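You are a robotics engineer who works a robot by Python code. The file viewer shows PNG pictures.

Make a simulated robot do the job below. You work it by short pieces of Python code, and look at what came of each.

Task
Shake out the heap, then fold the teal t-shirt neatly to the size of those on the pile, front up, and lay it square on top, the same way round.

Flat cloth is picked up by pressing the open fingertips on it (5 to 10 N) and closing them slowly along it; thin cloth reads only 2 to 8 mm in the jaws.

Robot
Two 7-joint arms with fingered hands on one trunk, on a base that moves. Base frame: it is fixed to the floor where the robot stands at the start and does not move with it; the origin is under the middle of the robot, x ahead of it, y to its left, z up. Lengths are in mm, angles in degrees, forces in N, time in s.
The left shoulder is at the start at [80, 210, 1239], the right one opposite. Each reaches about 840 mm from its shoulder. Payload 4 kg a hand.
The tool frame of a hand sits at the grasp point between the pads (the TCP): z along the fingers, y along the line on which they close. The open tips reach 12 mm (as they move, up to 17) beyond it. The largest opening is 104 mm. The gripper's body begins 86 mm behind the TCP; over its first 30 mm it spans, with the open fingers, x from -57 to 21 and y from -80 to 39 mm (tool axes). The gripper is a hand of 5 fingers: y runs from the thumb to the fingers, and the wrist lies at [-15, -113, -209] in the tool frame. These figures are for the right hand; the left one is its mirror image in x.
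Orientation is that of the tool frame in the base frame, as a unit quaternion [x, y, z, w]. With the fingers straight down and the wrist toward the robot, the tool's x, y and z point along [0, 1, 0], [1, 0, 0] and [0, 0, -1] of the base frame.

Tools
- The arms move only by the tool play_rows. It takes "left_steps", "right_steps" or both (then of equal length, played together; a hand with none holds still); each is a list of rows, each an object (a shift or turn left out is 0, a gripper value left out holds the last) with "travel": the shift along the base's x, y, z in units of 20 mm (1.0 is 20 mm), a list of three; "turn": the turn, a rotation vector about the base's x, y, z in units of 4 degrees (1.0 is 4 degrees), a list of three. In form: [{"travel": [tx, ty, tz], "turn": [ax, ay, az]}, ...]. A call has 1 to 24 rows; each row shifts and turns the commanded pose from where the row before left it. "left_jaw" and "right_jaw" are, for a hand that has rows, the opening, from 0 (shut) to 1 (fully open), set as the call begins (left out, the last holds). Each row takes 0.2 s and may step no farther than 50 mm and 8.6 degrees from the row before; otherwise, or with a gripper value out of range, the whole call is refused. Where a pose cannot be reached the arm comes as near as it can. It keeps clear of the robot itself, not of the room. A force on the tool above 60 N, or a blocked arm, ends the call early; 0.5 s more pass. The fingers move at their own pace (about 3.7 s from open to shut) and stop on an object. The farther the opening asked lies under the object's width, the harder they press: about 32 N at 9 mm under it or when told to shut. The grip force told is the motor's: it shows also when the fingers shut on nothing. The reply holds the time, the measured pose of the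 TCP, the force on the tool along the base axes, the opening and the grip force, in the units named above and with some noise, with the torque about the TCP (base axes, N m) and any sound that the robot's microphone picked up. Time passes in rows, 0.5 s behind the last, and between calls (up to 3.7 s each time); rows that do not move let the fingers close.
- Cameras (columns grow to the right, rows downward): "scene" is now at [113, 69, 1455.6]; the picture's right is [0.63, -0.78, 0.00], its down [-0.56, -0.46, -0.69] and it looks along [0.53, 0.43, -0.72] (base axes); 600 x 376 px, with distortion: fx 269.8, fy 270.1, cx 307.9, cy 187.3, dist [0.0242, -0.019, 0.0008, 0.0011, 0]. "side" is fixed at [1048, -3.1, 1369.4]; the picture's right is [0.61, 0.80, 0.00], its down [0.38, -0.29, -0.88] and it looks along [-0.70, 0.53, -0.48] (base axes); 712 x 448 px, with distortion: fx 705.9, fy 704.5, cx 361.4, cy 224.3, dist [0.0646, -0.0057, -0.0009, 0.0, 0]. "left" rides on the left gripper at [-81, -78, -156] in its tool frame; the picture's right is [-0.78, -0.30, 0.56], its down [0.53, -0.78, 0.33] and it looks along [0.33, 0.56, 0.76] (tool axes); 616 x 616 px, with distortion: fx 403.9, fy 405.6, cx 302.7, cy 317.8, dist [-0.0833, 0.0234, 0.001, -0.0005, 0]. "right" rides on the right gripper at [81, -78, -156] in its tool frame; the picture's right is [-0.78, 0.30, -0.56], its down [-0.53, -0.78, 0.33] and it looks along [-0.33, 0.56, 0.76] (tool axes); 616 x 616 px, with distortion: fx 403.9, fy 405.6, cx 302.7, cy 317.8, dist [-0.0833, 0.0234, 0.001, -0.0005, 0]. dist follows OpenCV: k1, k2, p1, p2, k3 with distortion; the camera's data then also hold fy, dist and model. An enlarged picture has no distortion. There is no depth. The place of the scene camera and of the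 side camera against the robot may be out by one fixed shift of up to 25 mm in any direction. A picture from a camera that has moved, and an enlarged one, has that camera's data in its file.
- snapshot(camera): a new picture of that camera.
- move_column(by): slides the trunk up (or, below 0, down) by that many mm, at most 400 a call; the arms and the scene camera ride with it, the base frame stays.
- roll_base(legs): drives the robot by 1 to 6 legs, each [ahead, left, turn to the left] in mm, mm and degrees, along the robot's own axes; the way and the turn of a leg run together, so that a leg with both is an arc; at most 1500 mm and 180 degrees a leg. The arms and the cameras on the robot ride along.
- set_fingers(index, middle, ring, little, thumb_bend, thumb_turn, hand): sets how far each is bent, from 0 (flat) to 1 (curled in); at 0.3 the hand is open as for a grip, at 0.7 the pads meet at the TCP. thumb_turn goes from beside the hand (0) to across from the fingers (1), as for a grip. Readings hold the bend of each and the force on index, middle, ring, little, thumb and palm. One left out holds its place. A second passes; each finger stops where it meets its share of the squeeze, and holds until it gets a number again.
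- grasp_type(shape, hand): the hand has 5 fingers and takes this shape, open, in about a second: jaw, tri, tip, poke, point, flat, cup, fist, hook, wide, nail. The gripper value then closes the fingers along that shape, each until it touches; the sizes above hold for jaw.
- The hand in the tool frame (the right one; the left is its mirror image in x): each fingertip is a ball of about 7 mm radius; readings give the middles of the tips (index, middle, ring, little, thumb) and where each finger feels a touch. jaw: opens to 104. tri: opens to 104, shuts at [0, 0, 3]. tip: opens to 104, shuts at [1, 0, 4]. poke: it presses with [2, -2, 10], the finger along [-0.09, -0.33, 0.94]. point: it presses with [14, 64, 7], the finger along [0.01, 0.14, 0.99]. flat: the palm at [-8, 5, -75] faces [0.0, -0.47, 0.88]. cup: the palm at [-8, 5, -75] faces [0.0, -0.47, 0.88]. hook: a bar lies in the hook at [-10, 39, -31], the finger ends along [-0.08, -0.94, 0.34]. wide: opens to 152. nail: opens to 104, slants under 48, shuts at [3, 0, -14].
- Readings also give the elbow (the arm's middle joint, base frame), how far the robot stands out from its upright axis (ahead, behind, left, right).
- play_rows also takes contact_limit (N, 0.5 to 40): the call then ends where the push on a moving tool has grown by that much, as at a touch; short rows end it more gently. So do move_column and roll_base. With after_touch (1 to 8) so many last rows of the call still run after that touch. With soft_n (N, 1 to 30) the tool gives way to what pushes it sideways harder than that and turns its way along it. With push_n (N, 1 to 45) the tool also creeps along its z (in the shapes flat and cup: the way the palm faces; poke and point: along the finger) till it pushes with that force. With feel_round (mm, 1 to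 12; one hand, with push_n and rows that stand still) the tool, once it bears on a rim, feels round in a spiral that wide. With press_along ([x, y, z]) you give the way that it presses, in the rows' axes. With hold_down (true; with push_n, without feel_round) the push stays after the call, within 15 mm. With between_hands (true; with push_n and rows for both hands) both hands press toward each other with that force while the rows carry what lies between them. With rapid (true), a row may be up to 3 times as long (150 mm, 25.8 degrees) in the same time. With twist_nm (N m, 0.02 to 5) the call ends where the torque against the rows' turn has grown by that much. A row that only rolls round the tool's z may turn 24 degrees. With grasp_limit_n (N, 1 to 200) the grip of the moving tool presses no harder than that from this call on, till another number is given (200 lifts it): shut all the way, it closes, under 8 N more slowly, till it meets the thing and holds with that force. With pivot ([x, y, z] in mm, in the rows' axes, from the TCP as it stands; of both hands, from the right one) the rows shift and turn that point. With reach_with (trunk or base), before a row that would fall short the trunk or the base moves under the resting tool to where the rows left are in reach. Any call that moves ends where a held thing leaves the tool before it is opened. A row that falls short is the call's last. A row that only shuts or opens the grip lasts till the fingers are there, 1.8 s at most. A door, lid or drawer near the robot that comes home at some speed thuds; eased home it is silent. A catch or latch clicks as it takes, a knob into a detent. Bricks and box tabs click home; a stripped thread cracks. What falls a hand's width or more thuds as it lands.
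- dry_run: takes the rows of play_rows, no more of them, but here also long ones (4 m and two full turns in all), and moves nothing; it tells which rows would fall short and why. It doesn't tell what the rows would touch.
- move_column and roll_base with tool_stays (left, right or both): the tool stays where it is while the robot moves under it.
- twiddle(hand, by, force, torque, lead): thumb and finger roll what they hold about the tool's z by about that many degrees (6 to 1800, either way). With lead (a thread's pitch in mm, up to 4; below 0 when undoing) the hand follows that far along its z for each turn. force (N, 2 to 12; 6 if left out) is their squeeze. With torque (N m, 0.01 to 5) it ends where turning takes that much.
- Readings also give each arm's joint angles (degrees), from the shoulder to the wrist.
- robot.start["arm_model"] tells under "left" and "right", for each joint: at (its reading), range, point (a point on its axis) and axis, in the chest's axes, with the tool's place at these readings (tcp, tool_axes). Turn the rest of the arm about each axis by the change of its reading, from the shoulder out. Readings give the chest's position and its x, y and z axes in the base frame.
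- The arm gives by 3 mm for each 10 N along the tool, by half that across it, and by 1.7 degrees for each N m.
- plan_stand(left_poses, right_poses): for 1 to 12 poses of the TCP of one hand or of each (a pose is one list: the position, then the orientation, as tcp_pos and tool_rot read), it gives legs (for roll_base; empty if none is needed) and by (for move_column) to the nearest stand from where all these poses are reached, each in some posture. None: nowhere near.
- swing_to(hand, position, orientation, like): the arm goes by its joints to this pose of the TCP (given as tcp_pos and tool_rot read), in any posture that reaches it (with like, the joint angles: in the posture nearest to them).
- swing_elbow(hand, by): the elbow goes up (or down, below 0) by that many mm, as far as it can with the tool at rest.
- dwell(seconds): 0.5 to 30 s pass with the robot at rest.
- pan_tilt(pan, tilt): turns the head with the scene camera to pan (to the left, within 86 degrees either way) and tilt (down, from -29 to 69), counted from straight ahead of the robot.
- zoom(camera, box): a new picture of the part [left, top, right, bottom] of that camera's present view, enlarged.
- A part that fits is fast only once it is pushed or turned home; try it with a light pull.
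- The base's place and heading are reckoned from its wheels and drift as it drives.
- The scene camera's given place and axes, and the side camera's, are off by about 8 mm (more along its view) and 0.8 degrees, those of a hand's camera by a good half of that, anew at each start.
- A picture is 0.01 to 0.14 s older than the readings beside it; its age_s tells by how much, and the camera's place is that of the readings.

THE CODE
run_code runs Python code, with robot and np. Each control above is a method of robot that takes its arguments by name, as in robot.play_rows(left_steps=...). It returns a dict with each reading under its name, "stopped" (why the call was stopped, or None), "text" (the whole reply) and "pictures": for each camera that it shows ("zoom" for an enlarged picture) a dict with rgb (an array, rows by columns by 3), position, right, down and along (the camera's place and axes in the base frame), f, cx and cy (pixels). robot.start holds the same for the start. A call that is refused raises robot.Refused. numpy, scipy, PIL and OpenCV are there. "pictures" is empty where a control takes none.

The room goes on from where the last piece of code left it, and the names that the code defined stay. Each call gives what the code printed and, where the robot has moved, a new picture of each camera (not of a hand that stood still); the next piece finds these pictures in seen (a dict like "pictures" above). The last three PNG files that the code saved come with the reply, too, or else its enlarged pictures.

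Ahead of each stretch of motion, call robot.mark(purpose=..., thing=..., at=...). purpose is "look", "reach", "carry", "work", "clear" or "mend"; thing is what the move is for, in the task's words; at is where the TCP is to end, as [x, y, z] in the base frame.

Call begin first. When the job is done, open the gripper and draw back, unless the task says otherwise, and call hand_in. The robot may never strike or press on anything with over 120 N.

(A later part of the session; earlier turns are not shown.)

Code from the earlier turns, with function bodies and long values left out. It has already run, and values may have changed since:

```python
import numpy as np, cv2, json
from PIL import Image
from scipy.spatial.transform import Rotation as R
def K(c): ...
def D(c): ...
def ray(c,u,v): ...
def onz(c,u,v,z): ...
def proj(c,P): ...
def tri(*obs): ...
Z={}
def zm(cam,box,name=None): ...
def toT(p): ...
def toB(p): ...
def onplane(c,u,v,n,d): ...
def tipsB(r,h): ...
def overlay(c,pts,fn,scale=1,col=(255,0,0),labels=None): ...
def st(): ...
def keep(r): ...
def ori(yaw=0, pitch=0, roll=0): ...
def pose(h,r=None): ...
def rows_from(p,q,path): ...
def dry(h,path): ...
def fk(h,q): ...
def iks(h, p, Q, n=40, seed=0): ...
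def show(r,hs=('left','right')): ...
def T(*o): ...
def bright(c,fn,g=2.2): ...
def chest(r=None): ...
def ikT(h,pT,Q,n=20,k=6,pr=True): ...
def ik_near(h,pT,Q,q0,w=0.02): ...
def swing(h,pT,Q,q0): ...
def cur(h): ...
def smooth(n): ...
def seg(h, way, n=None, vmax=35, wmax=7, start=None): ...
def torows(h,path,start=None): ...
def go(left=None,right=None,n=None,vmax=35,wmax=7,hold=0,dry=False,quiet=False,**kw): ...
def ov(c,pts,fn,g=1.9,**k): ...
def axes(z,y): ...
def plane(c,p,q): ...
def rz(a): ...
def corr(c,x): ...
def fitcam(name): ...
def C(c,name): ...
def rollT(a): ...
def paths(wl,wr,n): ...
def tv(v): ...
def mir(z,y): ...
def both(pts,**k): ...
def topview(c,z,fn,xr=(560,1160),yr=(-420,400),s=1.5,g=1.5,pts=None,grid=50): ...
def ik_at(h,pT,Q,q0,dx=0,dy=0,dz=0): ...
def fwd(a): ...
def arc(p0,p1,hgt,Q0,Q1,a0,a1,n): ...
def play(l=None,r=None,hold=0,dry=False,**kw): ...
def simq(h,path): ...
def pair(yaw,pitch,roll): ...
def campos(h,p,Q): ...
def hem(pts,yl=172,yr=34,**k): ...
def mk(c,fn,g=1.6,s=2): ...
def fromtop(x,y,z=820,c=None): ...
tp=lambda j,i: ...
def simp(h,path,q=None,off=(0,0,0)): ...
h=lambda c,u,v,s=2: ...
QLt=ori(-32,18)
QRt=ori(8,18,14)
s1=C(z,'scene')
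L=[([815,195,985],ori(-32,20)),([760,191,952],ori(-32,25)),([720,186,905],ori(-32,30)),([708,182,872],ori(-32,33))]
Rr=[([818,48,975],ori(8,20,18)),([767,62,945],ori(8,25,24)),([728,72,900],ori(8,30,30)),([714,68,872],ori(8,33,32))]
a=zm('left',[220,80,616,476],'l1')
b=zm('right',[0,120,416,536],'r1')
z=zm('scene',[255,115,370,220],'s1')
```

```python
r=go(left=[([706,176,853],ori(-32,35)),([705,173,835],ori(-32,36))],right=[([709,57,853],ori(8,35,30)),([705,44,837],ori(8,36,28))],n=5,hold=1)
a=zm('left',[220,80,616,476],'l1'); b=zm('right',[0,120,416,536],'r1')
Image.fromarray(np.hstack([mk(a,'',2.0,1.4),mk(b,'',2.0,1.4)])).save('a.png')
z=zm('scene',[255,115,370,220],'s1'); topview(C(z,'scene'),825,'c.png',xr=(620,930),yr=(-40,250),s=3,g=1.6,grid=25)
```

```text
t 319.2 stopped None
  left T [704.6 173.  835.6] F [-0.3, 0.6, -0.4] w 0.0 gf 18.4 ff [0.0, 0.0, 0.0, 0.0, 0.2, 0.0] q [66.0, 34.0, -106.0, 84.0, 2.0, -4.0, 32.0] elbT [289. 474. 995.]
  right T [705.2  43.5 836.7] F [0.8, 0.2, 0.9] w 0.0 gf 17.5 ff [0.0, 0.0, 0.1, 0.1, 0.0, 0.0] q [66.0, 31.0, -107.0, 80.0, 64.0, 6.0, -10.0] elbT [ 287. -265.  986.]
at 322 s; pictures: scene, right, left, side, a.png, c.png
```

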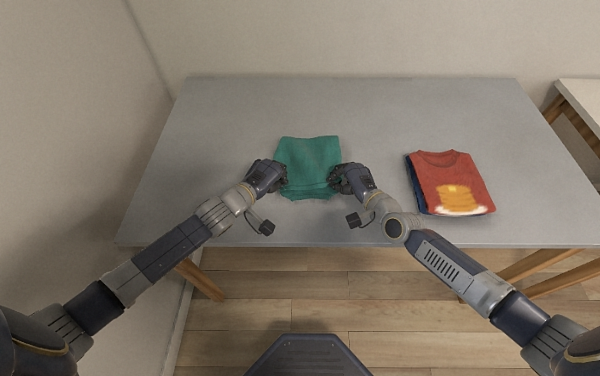

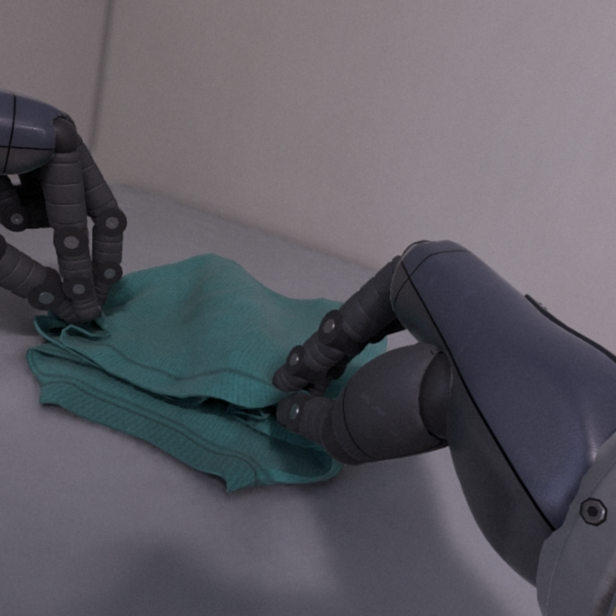

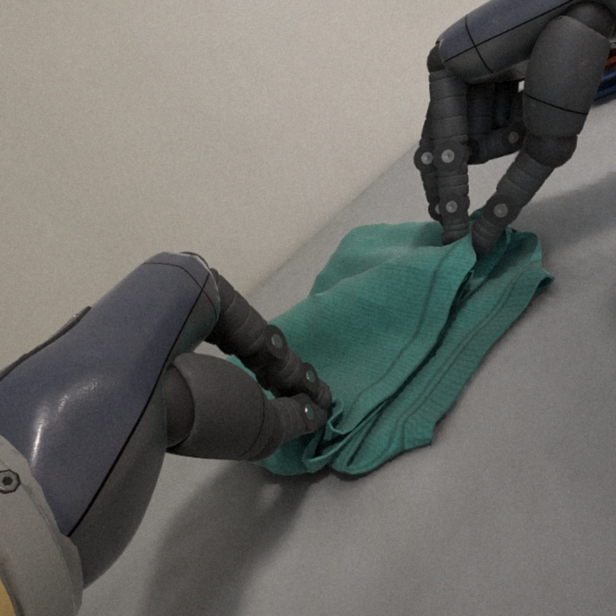

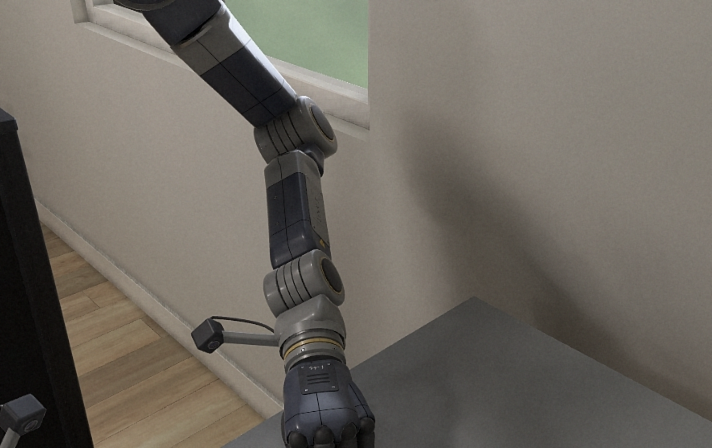

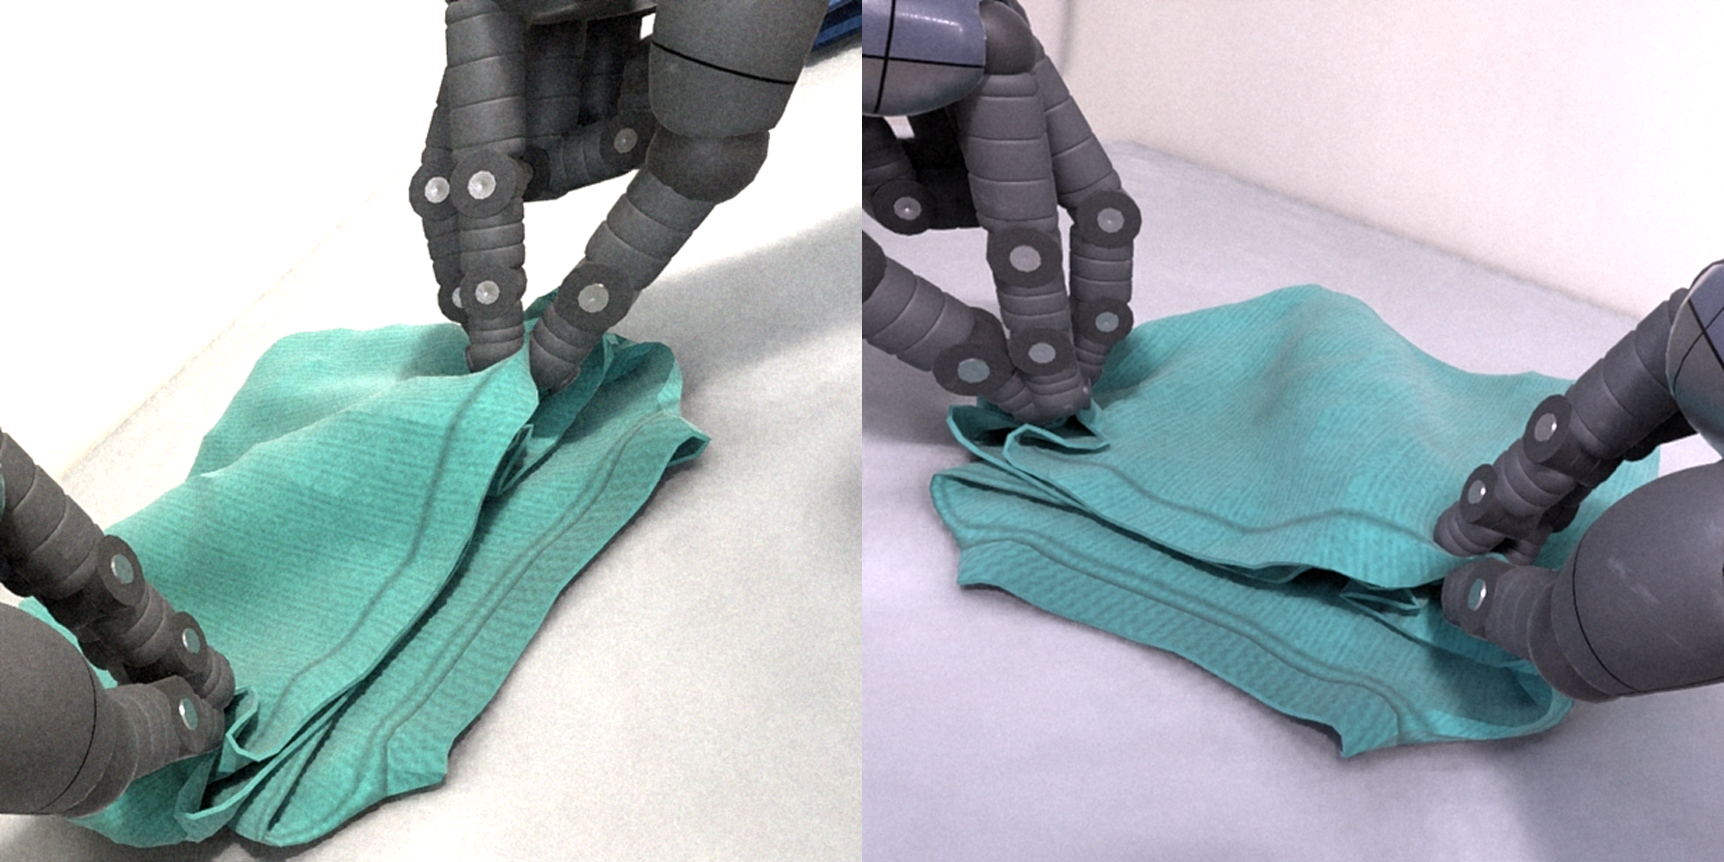

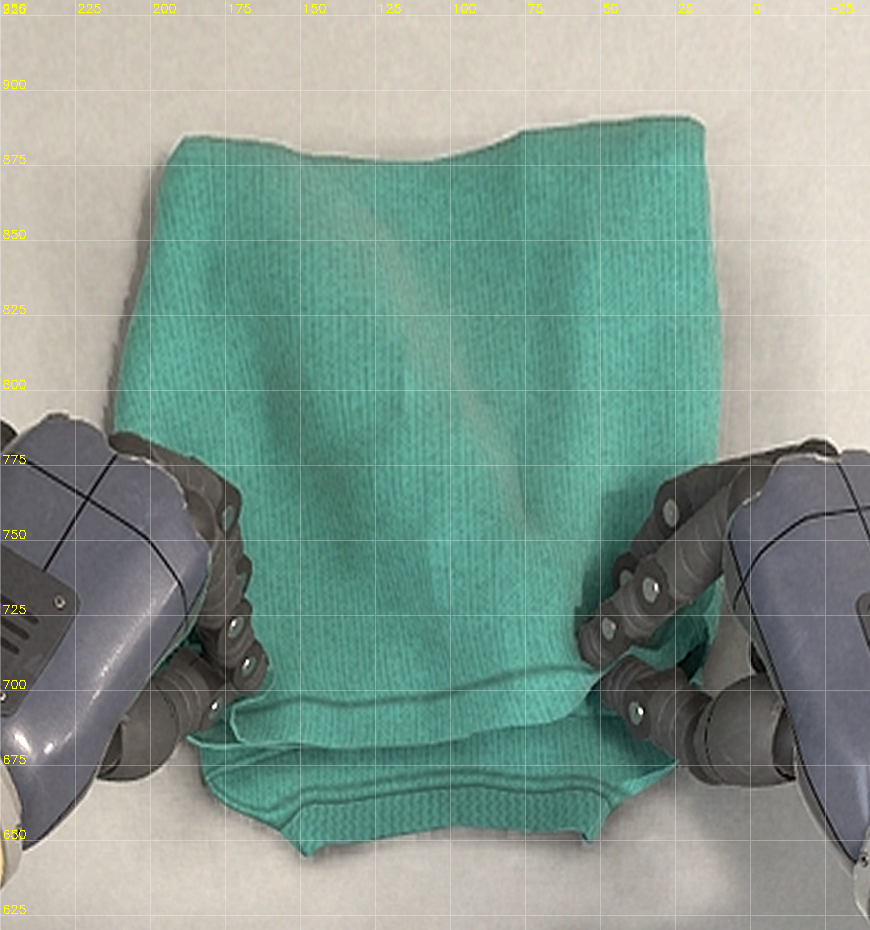

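```python
robot.mark(purpose='work',thing='teal t-shirt (left edge)',at=toB([700,138,842]).tolist())
r=go(left=[([703,163,850],ori(-32,35)),([700,148,851],ori(-32,34)),([699,138,843],ori(-32,33))],n=5,hold=1)
a=zm('left',[160,120,556,516],'l1'); b=zm('right',[0,120,416,536],'r1')
Image.fromarray(np.hstack([mk(a,'',2.0,1.4),mk(b,'',2.0,1.4)])).save('a.png')
z=zm('scene',[255,115,370,220],'s1'); topview(C(z,'scene'),825,'c.png',xr=(620,930),yr=(-40,250),s=3,g=1.6,grid=25)
```

```text
t 324.2 stopped None
  left T [699.  137.7 842.5] F [-2.4, 0.8, -0.3] w 0.0 gf 17.9 ff [0.0, 0.0, 0.0, 0.1, 0.1, 0.0] q [60.0, 31.0, -102.0, 87.0, 1.0, -12.0, 31.0] elbT [298. 455. 985.]
at 324 s; pictures: scene, left, side, a.png, c.png
```

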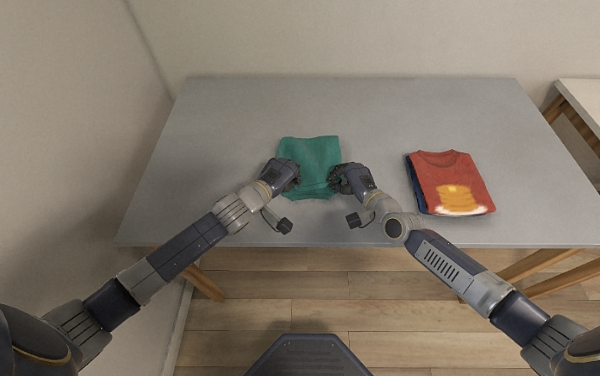

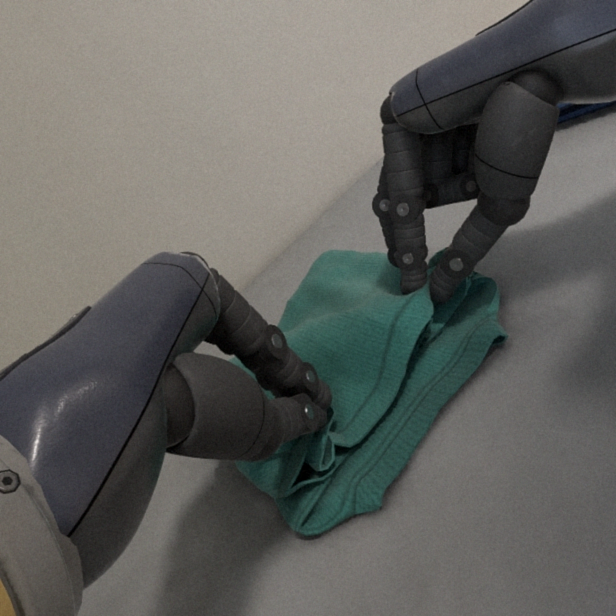

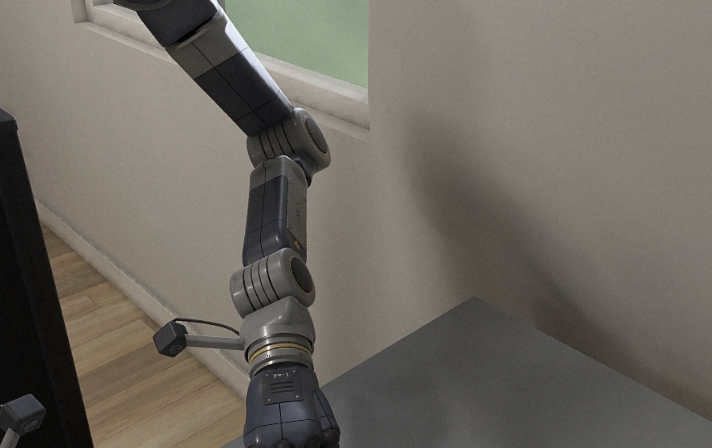

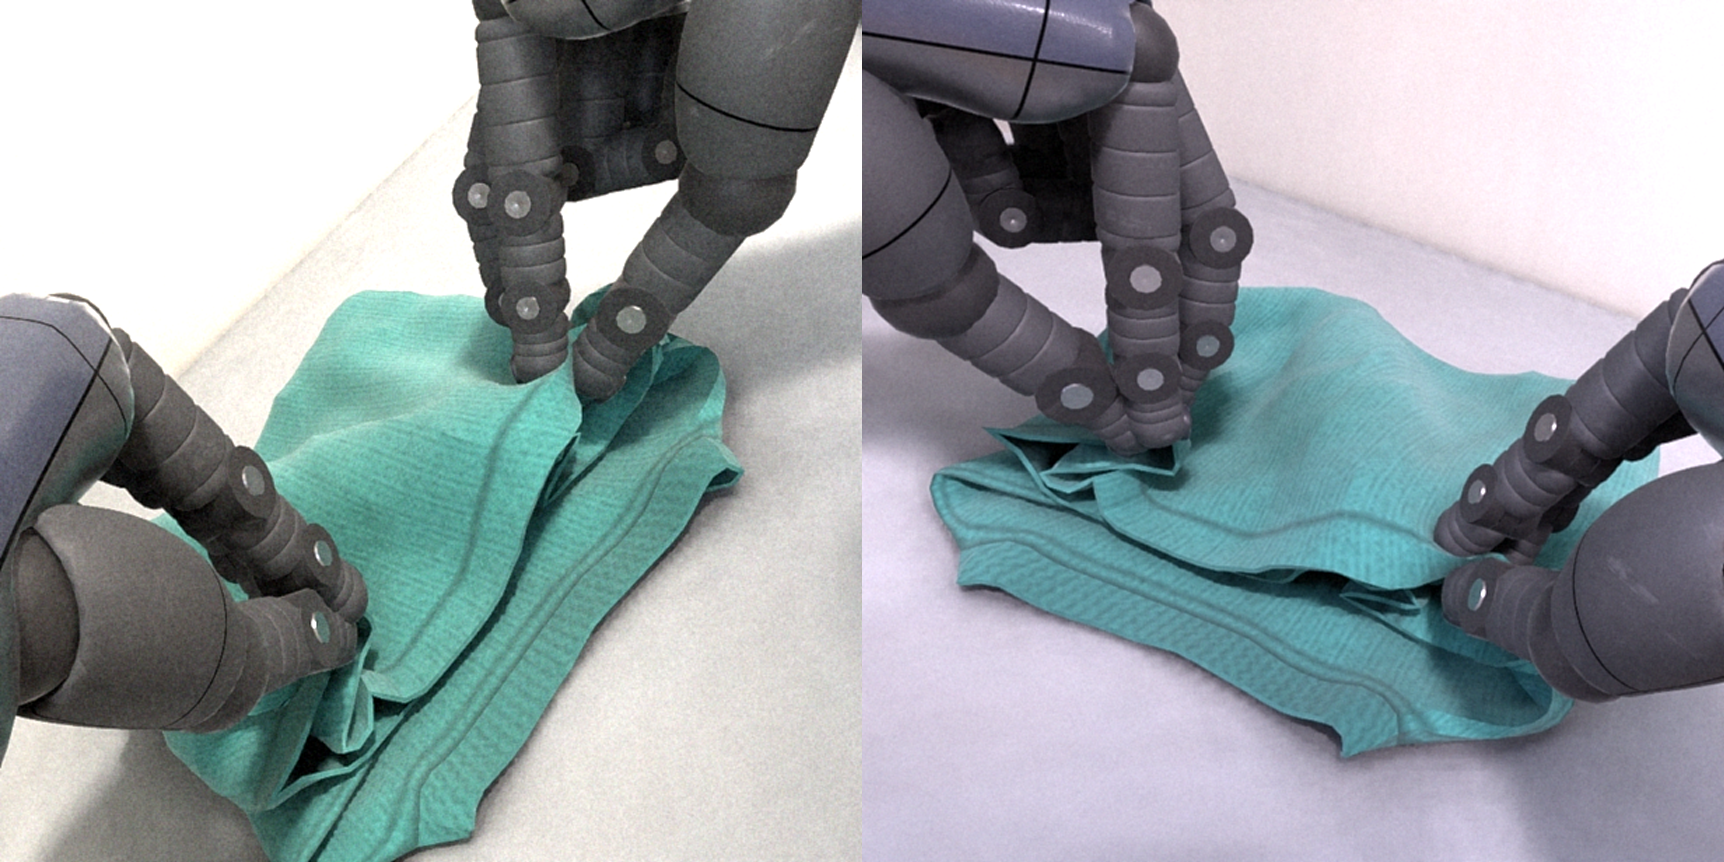

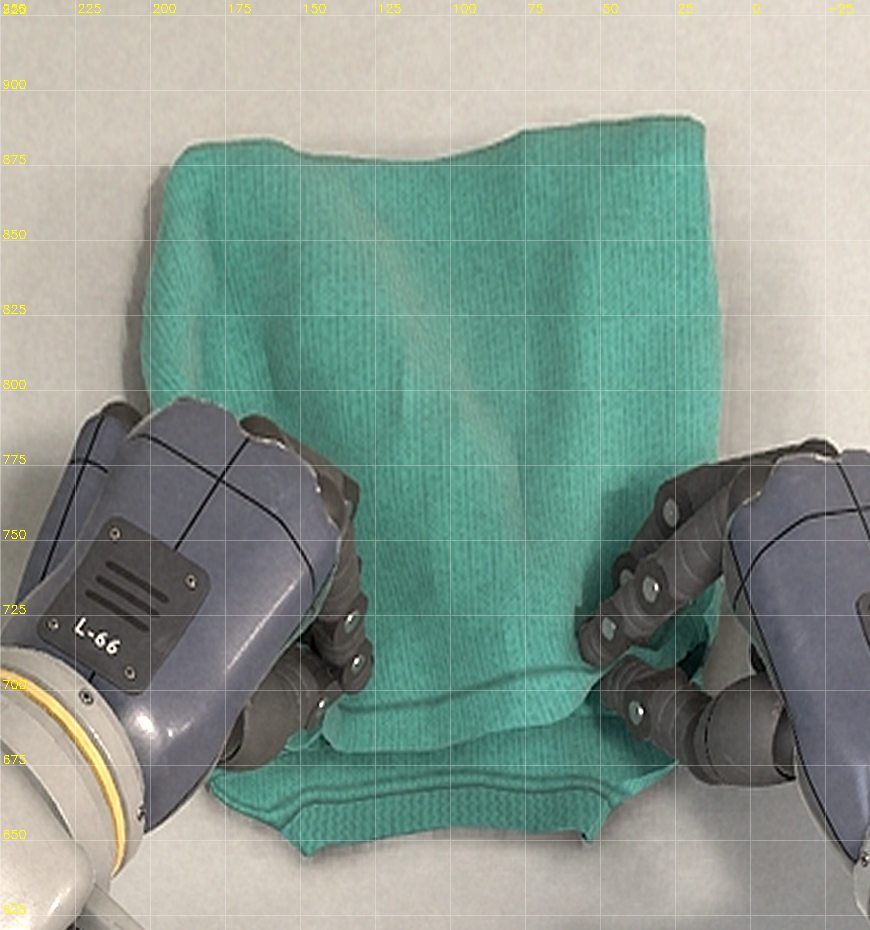

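```python
r=go(left=[([698,128,838],ori(-32,33)),([699,126,825],ori(-32,33))],right=[([704,42,831],ori(8,36,28)),([704,41,825],ori(8,36,28))],n=4,hold=1)
robot.mark(purpose='clear',thing='teal t-shirt',at=toB([665,175,885]).tolist())
pl,ql=cur('left'); pr,qr=cur('right')
r=keep(robot.play_rows(left_steps=[tv([0,0,1.5])]*3,right_steps=[tv([0,0,1.5])]*3,left_jaw=0.2,right_jaw=0.2)); show(r)
QcL=ori(0,25,-25); QcR=ori(0,25,25)
r=go(left=[(pl+[-6,4,30],ql),(pl+[-15,15,58],ori(-20,30,-10)),([665,175,895],QcL)],right=[(pr+[-8,-4,30],qr),(pr+[-20,-8,58],ori(4,30,26)),([670,25,895],QcR)],n=7,hold=1)
a=zm('left',[220,160,616,556],'l1'); b=zm('right',[0,160,396,556],'r1')
Image.fromarray(np.hstack([mk(a,'',2.0,1.4),mk(b,'',2.0,1.4)])).save('a.png')
z=zm('scene',[255,115,370,220],'s1'); topview(C(z,'scene'),825,'c.png',xr=(620,930),yr=(-40,250),s=3,g=1.6,grid=25)
```

```text
t 325.6 stopped None
  left T [698.5 126.  825.6] F [-2.1, 0.1, -0.3] w 0.0 gf 18.1 ff [0.0, 0.0, 0.1, 0.0, 0.0, 0.0] q [58.0, 28.0, -100.0, 84.0, -1.0, -11.0, 30.0] elbT [296. 439. 976.]
  right T [703.8  41.5 825. ] F [-1.3, -2.0, 1.7] w 0.0 gf 18.0 ff [0.0, 0.1, 0.0, 0.0, 0.0, 0.0] q [64.0, 33.0, -109.0, 78.0, 64.0, 10.0, -7.0] elbT [ 296. -272.  993.]
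t 326.8 stopped None
  left T [699.5 126.1 829.7] F [-1.8, -0.7, -1.7] w 22.7 gf 0.1 ff [0.1, 0.0, 0.1, 0.1, 0.0, 0.0] q [57.0, 28.0, -100.0, 84.0, -1.0, -12.0, 31.0] elbT [299. 441. 978.]
  right T [703.9  40.8 829.3] F [-0.4, -1.5, 0.5] w 21.6 gf 0.1 ff [0.0, 0.0, 0.1, 0.0, 0.0, 0.1] q [65.0, 33.0, -109.0, 79.0, 64.0, 8.0, -7.0] elbT [ 293. -272.  991.]
t 328.9 stopped None
  left T [664.2 175.5 895.2] F [-0.9, -1.8, -2.9] w 22.7 gf 0.1 ff [0.0, 0.1, 0.1, 0.1, 0.0, 0.1] q [84.0, 24.0, -111.0, 105.0, 5.0, -30.0, 44.0] elbT [233. 439. 970.]
  right T [670.   25.2 895.3] F [-1.1, -1.4, 1.2] w 21.3 gf 0.0 ff [0.0, 0.0, 0.0, 0.0, 0.0, 0.1] q [108.0, 8.0, -122.0, 104.0, 16.0, -33.0, 15.0] elbT [ 207. -160.  945.]
at 329 s; pictures: scene, right, left, side, a.png, c.png
```

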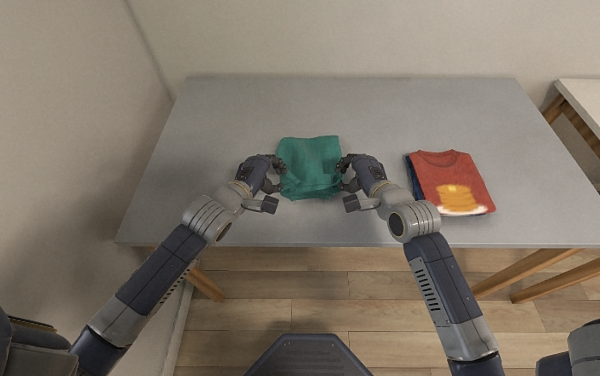

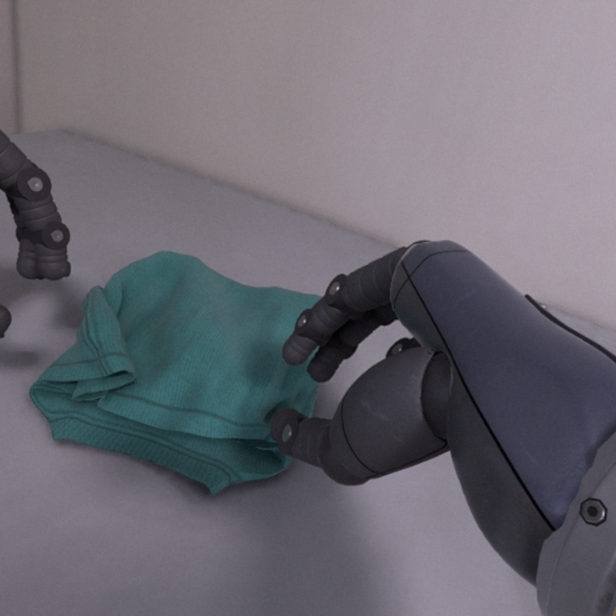

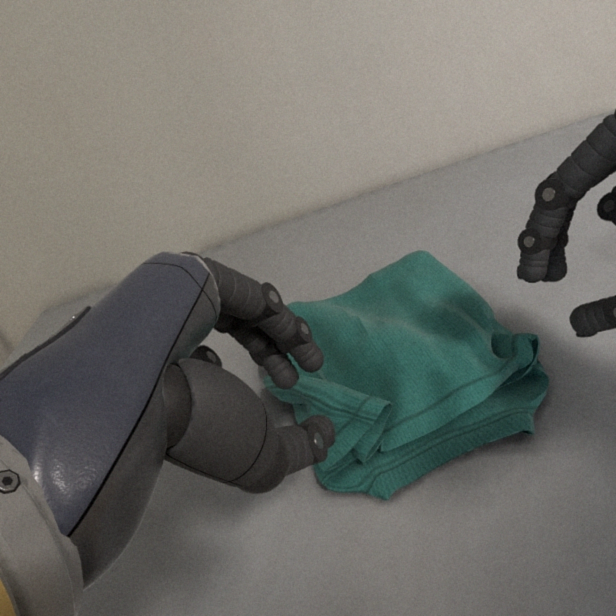

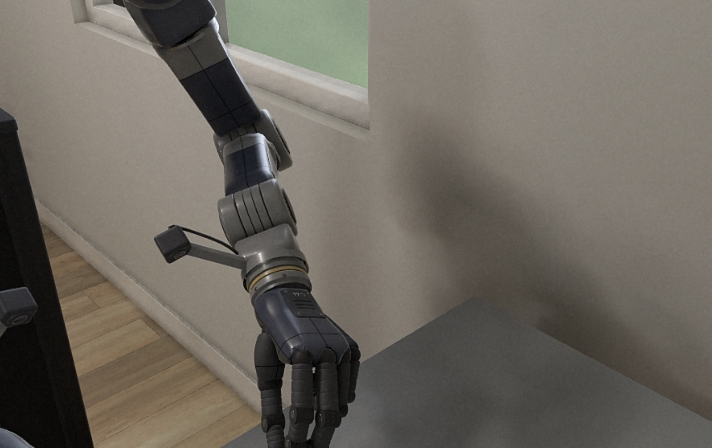

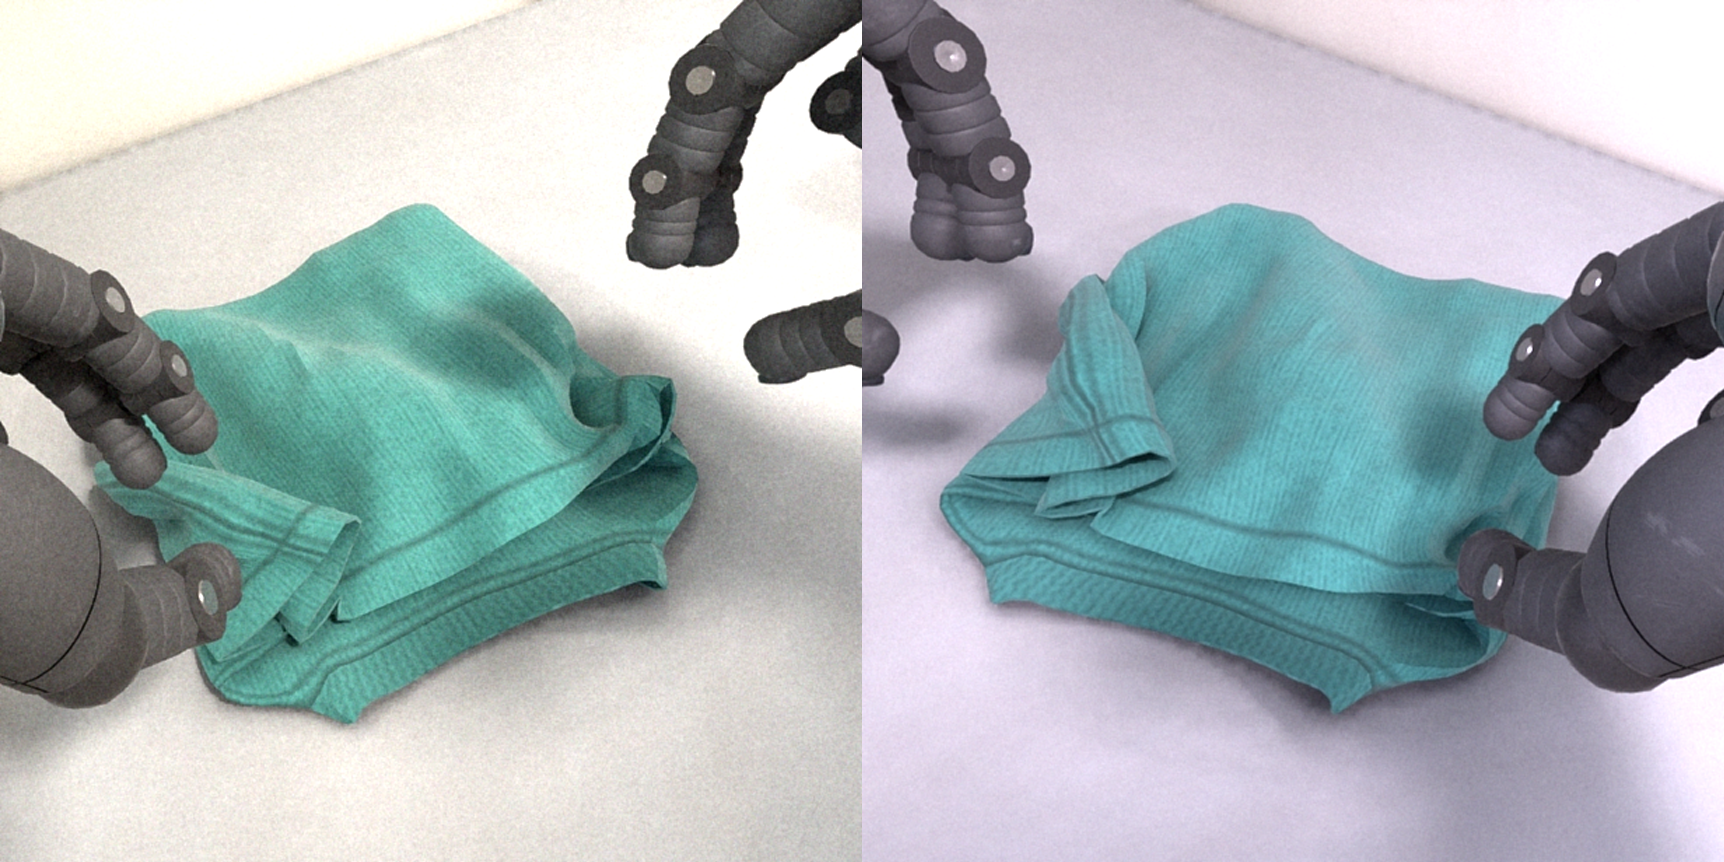

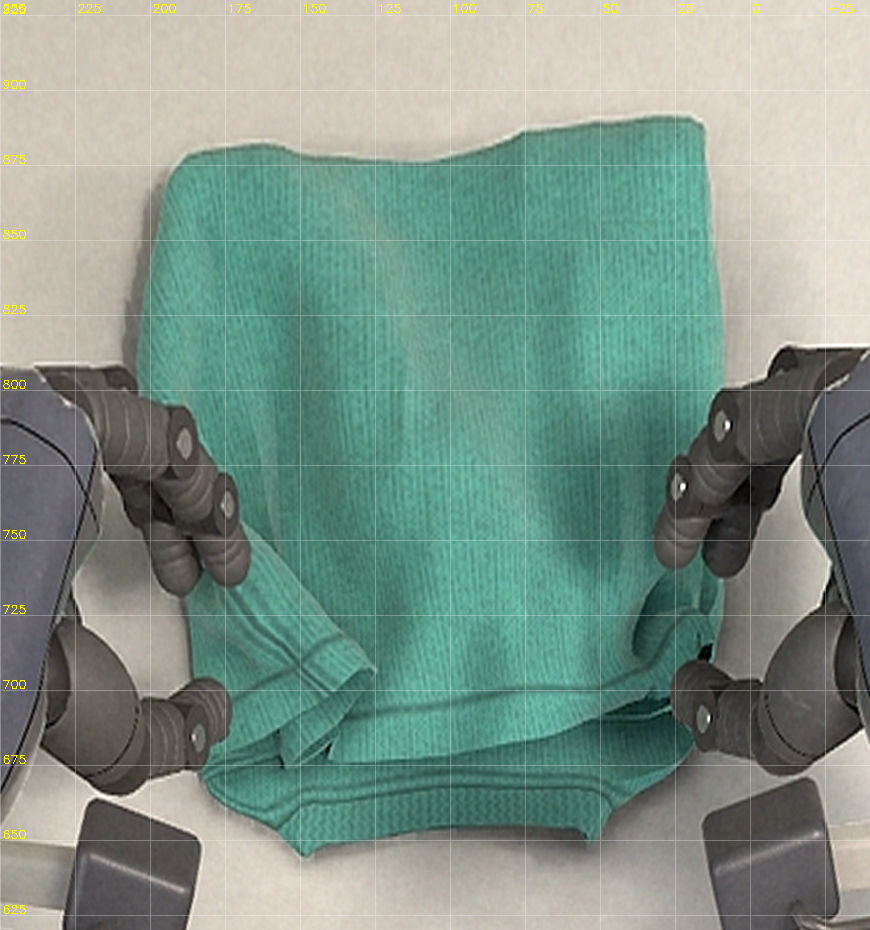

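```python
a=zm('left',[290,300,570,520],'l1'); b=zm('right',[15,290,325,520],'r1')
Image.fromarray(mk(a,'a.png',2.0)).save('a.png'); Image.fromarray(mk(b,'b.png',2.0)).save('b.png')
z=zm('scene',[270,165,350,210],'s2'); topview(C(z,'scene'),806,'c.png',xr=(640,760),yr=(0,205),s=6,g=1.8,grid=10)
```

```text
at 329 s; pictures: a.png, b.png, c.png
```

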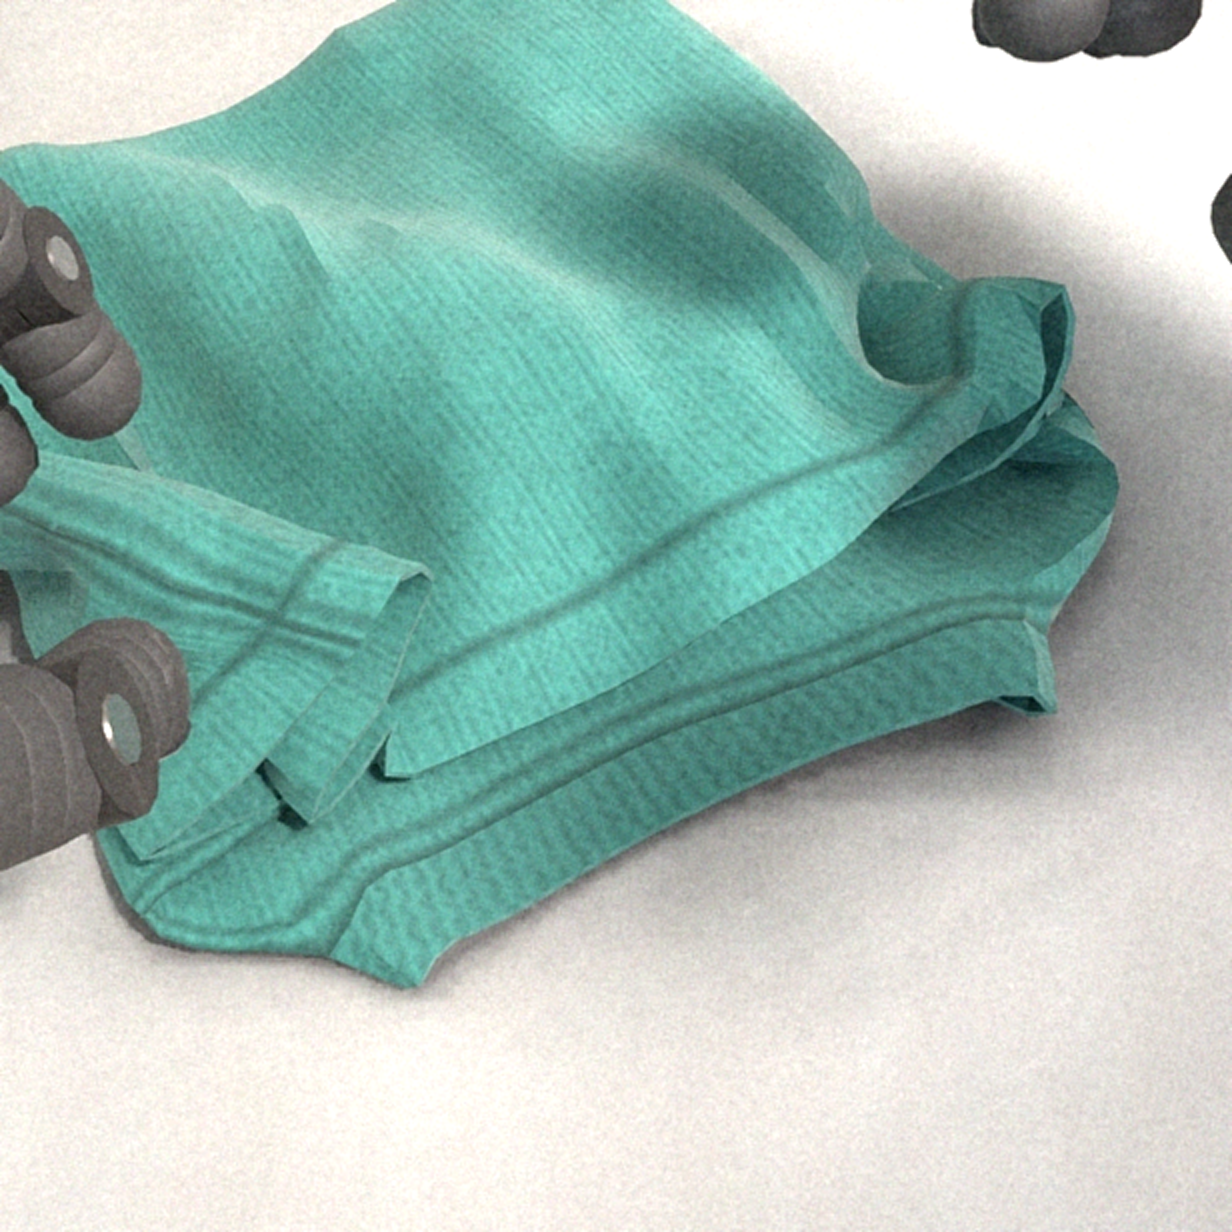

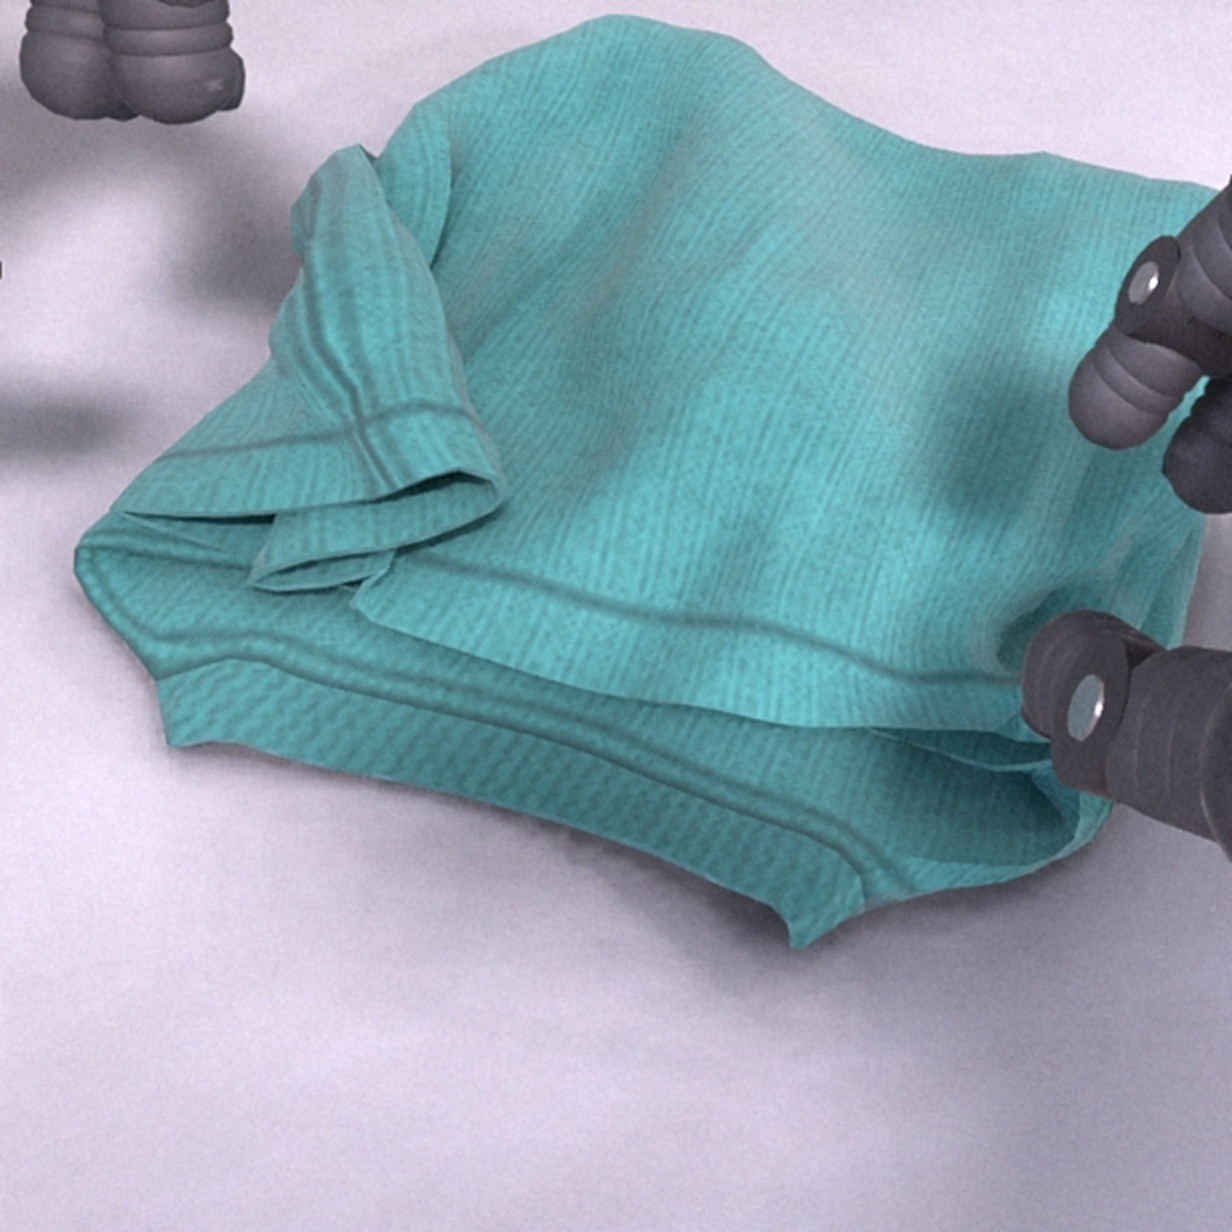

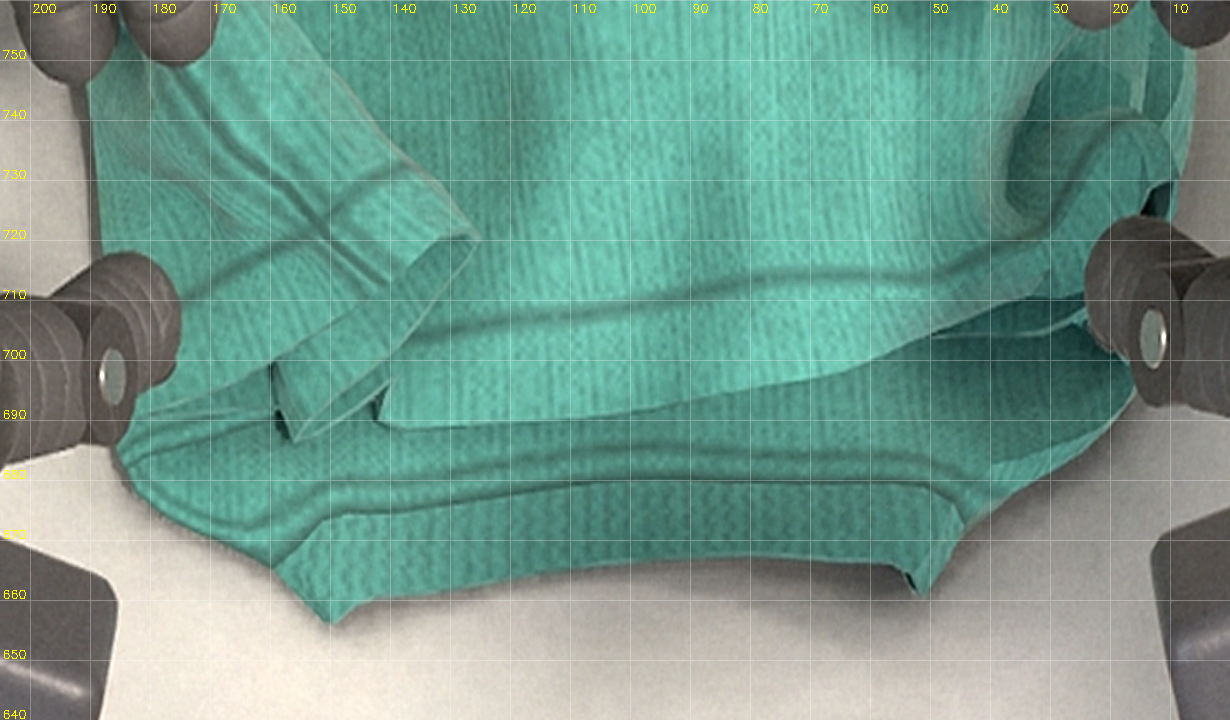

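```python
a=Z['l1']; b=Z['r1']
h=lambda c,u,v,s=2:(c,u/s,v/s)
print('L collar tip',T(h(a,412,987),h(b,172,747)))
print('L collar base',T(h(a,330,955),h(b,158,680)))
print('L shoulder corner',T(h(a,148,915),h(b,82,552)))
print('L hem corner',T(h(a,145,858),h(b,115,513)))
print('L pleat',T(h(a,310,822),h(b,250,583)))
print('L seam top',T(h(a,425,570),h(b,497,478)))
print('R collar tip',T(h(a,1055,712),h(b,797,948)))
print('R collar base',T(h(a,1045,635),h(b,866,908)))
print('R shoulder mid',T(h(a,1110,515),h(b,1050,862)))
print('hem R',T(h(a,890,510),h(b,868,728)))
def Ry(t): return R.from_rotvec(toB([0,1,0])*np.radians(t))   # t>0 tips the fingers back toward the robot
QcL=ori(-10,20,-22); QcR=ori(12,20,22)
print((Ry(40)*QcL).apply([0,0,1]),QcL.apply([0,0,1]))
for h_,Qc,y in (('left',QcL,166),('right',QcR,36)):
    q=simp(h_,[([690,y,820],Qc),([740,y,920],Ry(-5)*Qc),([800,y,975],Ry(0)*Qc)],q=[60,35,-95,90,20,-30,20])
    print(' after rolling')
    q=simp(h_,[([640,y,1075],Ry(0)*Qc),([640,y,1030],Ry(5)*Qc),([720,y,980],Ry(20)*Qc),([790,y,900],Ry(35)*Qc),([805,y,850],Ry(40)*Qc)],q=q,off=np.array([90,0,120]))
```

```text
L collar tip ([661.7, 153.0, 797.9], [0.8, 0.8])
L collar base ([670.0, 162.1, 799.4], [1.1, 1.1])
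L shoulder corner ([682.3, 185.1, 805.4], [1.3, 1.3])
L hem corner ([687.1, 182.7, 811.5], [1.2, 1.2])
L pleat ([685.5, 158.0, 808.4], [1.4, 1.4])
L seam top ([705.5, 128.0, 828.9], [1.9, 1.9])
R collar tip ([666.9, 52.1, 797.2], [0.9, 0.9])
R collar base ([678.5, 44.5, 796.9], [0.3, 0.3])
R shoulder mid ([700.2, 17.7, 792.3], [2.2, 2.2])
hem R ([700.2, 55.2, 810.3], [1.1, 1.1])
[-0.33227427 -0.45467179 -0.82635789] [ 0.28325972 -0.40081954 -0.87126783]
   left [690 166 820] [64.0, 29.0, -97.0, 86.0, 28.0, -22.0, 24.0] 0.0 [284. 446. 979.]
   left [740 166 920] [52.0, 38.0, -84.0, 91.0, 29.0, -30.0, 31.0] 0.0 [ 336.  463. 1004.]
   left [800 166 975] [38.0, 55.0, -75.0, 81.0, 45.0, -37.0, 33.0] 0.0 [ 416.  472. 1064.]
 after rolling
   left [ 640  166 1075] [89.0, 45.0, -126.0, 130.0, 7.0, -43.0, 57.0] 0.2 [ 315.  526. 1156.]
   left [ 640  166 1030] [88.0, 44.0, -128.0, 123.0, 8.0, -40.0, 57.0] 0.0 [ 318.  524. 1154.]
   left [720 166 980] [58.0, 53.0, -106.0, 100.0, 40.0, -40.0, 54.0] 0.1 [ 441.  524. 1187.]
   left [790 166 900] [35.0, 52.0, -91.0, 63.0, 71.0, -42.0, 27.0] 0.2 [ 510.  459. 1177.]
   left [805 166 850] [23.0, 50.0, -84.0, 43.0, 82.0, -43.0, 13.0] 0.1 [ 530.  416. 1167.]
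   right [690  36 820] [62.0, 30.0, -98.0, 85.0, 30.0, -22.0, 24.0] 0.0 [ 294. -258.  981.]
   right [740  36 920] [51.0, 40.0, -84.0, 91.0, 31.0, -30.0, 31.0] 0.0 [ 345. -274. 1008.]
   right [800  36 975] [38.0, 56.0, -76.0, 81.0, 47.0, -36.0, 31.0] 0.1 [ 423. -279. 1068.]
 after rolling
   right [ 640   36 1075] [87.0, 44.0, -125.0, 129.0, 8.0, -43.0, 55.0] 0.2 [ 324. -331. 1152.]
   right [ 640   36 1030] [87.0, 44.0, -127.0, 123.0, 10.0, -40.0, 55.0] 0.0 [ 326. -330. 1151.]
   right [720  36 980] [57.0, 53.0, -106.0, 99.0, 41.0, -39.0, 52.0] 0.1 [ 446. -328. 1184.]
   right [790  36 900] [34.0, 52.0, -90.0, 62.0, 73.0, -42.0, 25.0] 0.2 [ 514. -263. 1174.]
   right [805  36 850] [22.0, 50.0, -82.0, 42.0, 84.0, -43.0, 10.0] 0.1 [ 533. -218. 1164.]
at 329 s; pictures: none, as the robot has not moved
```

```python
QcL=ori(-25,12,-10); QcR=ori(25,12,10)
PL=np.array([691,167,0.]); PR=np.array([705,36,0.])
print(campos('left',PL+[0,0,820],QcL),campos('right',PR+[0,0,820],QcR))
go(left=[(PL+[-3,2,865],QcL),(PL+[0,0,826],QcL)],right=[(PR+[-3,-2,865],QcR),(PR+[0,0,826],QcR)],n=7,dry=True)
for h_,Qc,y in (('left',QcL,167),('right',QcR,36)):
    q=simp(h_,[([695,y,820],Qc),([740,y,920],Ry(-10)*Qc),([800,y,975],Ry(-5)*Qc)],q=[60,35,-95,90,20,-30,20])
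    print(' after rolling')
    q=simp(h_,[([640,y,1075],Ry(-5)*Qc),([640,y,1030],Ry(0)*Qc),([720,y,980],Ry(15)*Qc),([790,y,900],Ry(28)*Qc),([805,y,850],Ry(33)*Qc)],q=q,off=np.array([90,0,120]))
```

```text
[567.9899225  166.23424784 967.8138507 ] [581.9899225   36.76575216 967.8138507 ]
['every row is in reach']
   left [695 167 820] [50.0, 42.0, -94.0, 84.0, 38.0, -33.0, 18.0] 0.1 [ 351.  474. 1018.]
   left [740 167 920] [47.0, 48.0, -85.0, 90.0, 36.0, -36.0, 21.0] 0.0 [ 376.  483. 1040.]
   left [800 167 975] [35.0, 62.0, -76.0, 78.0, 55.0, -42.0, 16.0] 0.1 [ 443.  473. 1098.]
 after rolling
   left [ 640  167 1075] [76.0, 47.0, -113.0, 130.0, 19.0, -53.0, 39.0] 0.2 [ 363.  530. 1163.]
   left [ 640  167 1030] [77.0, 47.0, -117.0, 123.0, 21.0, -49.0, 39.0] 0.0 [ 362.  528. 1161.]
   left [720 167 980] [52.0, 54.0, -98.0, 96.0, 51.0, -48.0, 30.0] 0.1 [ 461.  510. 1185.]
   left [790 167 900] [29.0, 53.0, -85.0, 57.0, 75.0, -49.0, 6.0] 0.1 [ 525.  441. 1178.]
   left [805 167 850] [16.0, 52.0, -77.0, 34.0, 85.0, -50.0, -9.0] 0.1 [ 547.  392. 1173.]
   right [695  36 820] [49.0, 41.0, -93.0, 84.0, 36.0, -34.0, 20.0] 0.0 [ 354. -275. 1013.]
   right [740  36 920] [45.0, 48.0, -85.0, 91.0, 33.0, -37.0, 23.0] 0.0 [ 381. -284. 1035.]
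   right [800  36 975] [34.0, 62.0, -75.0, 78.0, 52.0, -43.0, 17.0] 0.1 [ 448. -275. 1093.]
 after rolling
   right [ 640   36 1075] [74.0, 46.0, -113.0, 130.0, 17.0, -55.0, 42.0] 0.2 [ 376. -333. 1158.]
   right [ 640   36 1030] [74.0, 46.0, -117.0, 123.0, 18.0, -51.0, 41.0] 0.0 [ 374. -332. 1157.]
   right [720  36 980] [51.0, 53.0, -98.0, 96.0, 49.0, -49.0, 32.0] 0.1 [ 468. -313. 1182.]
   right [790  36 900] [29.0, 53.0, -84.0, 58.0, 74.0, -49.0, 7.0] 0.1 [ 529. -244. 1176.]
   right [805  36 850] [16.0, 52.0, -77.0, 35.0, 84.0, -49.0, -7.0] 0.1 [ 550. -196. 1171.]
at 329 s; pictures: scene, side
```

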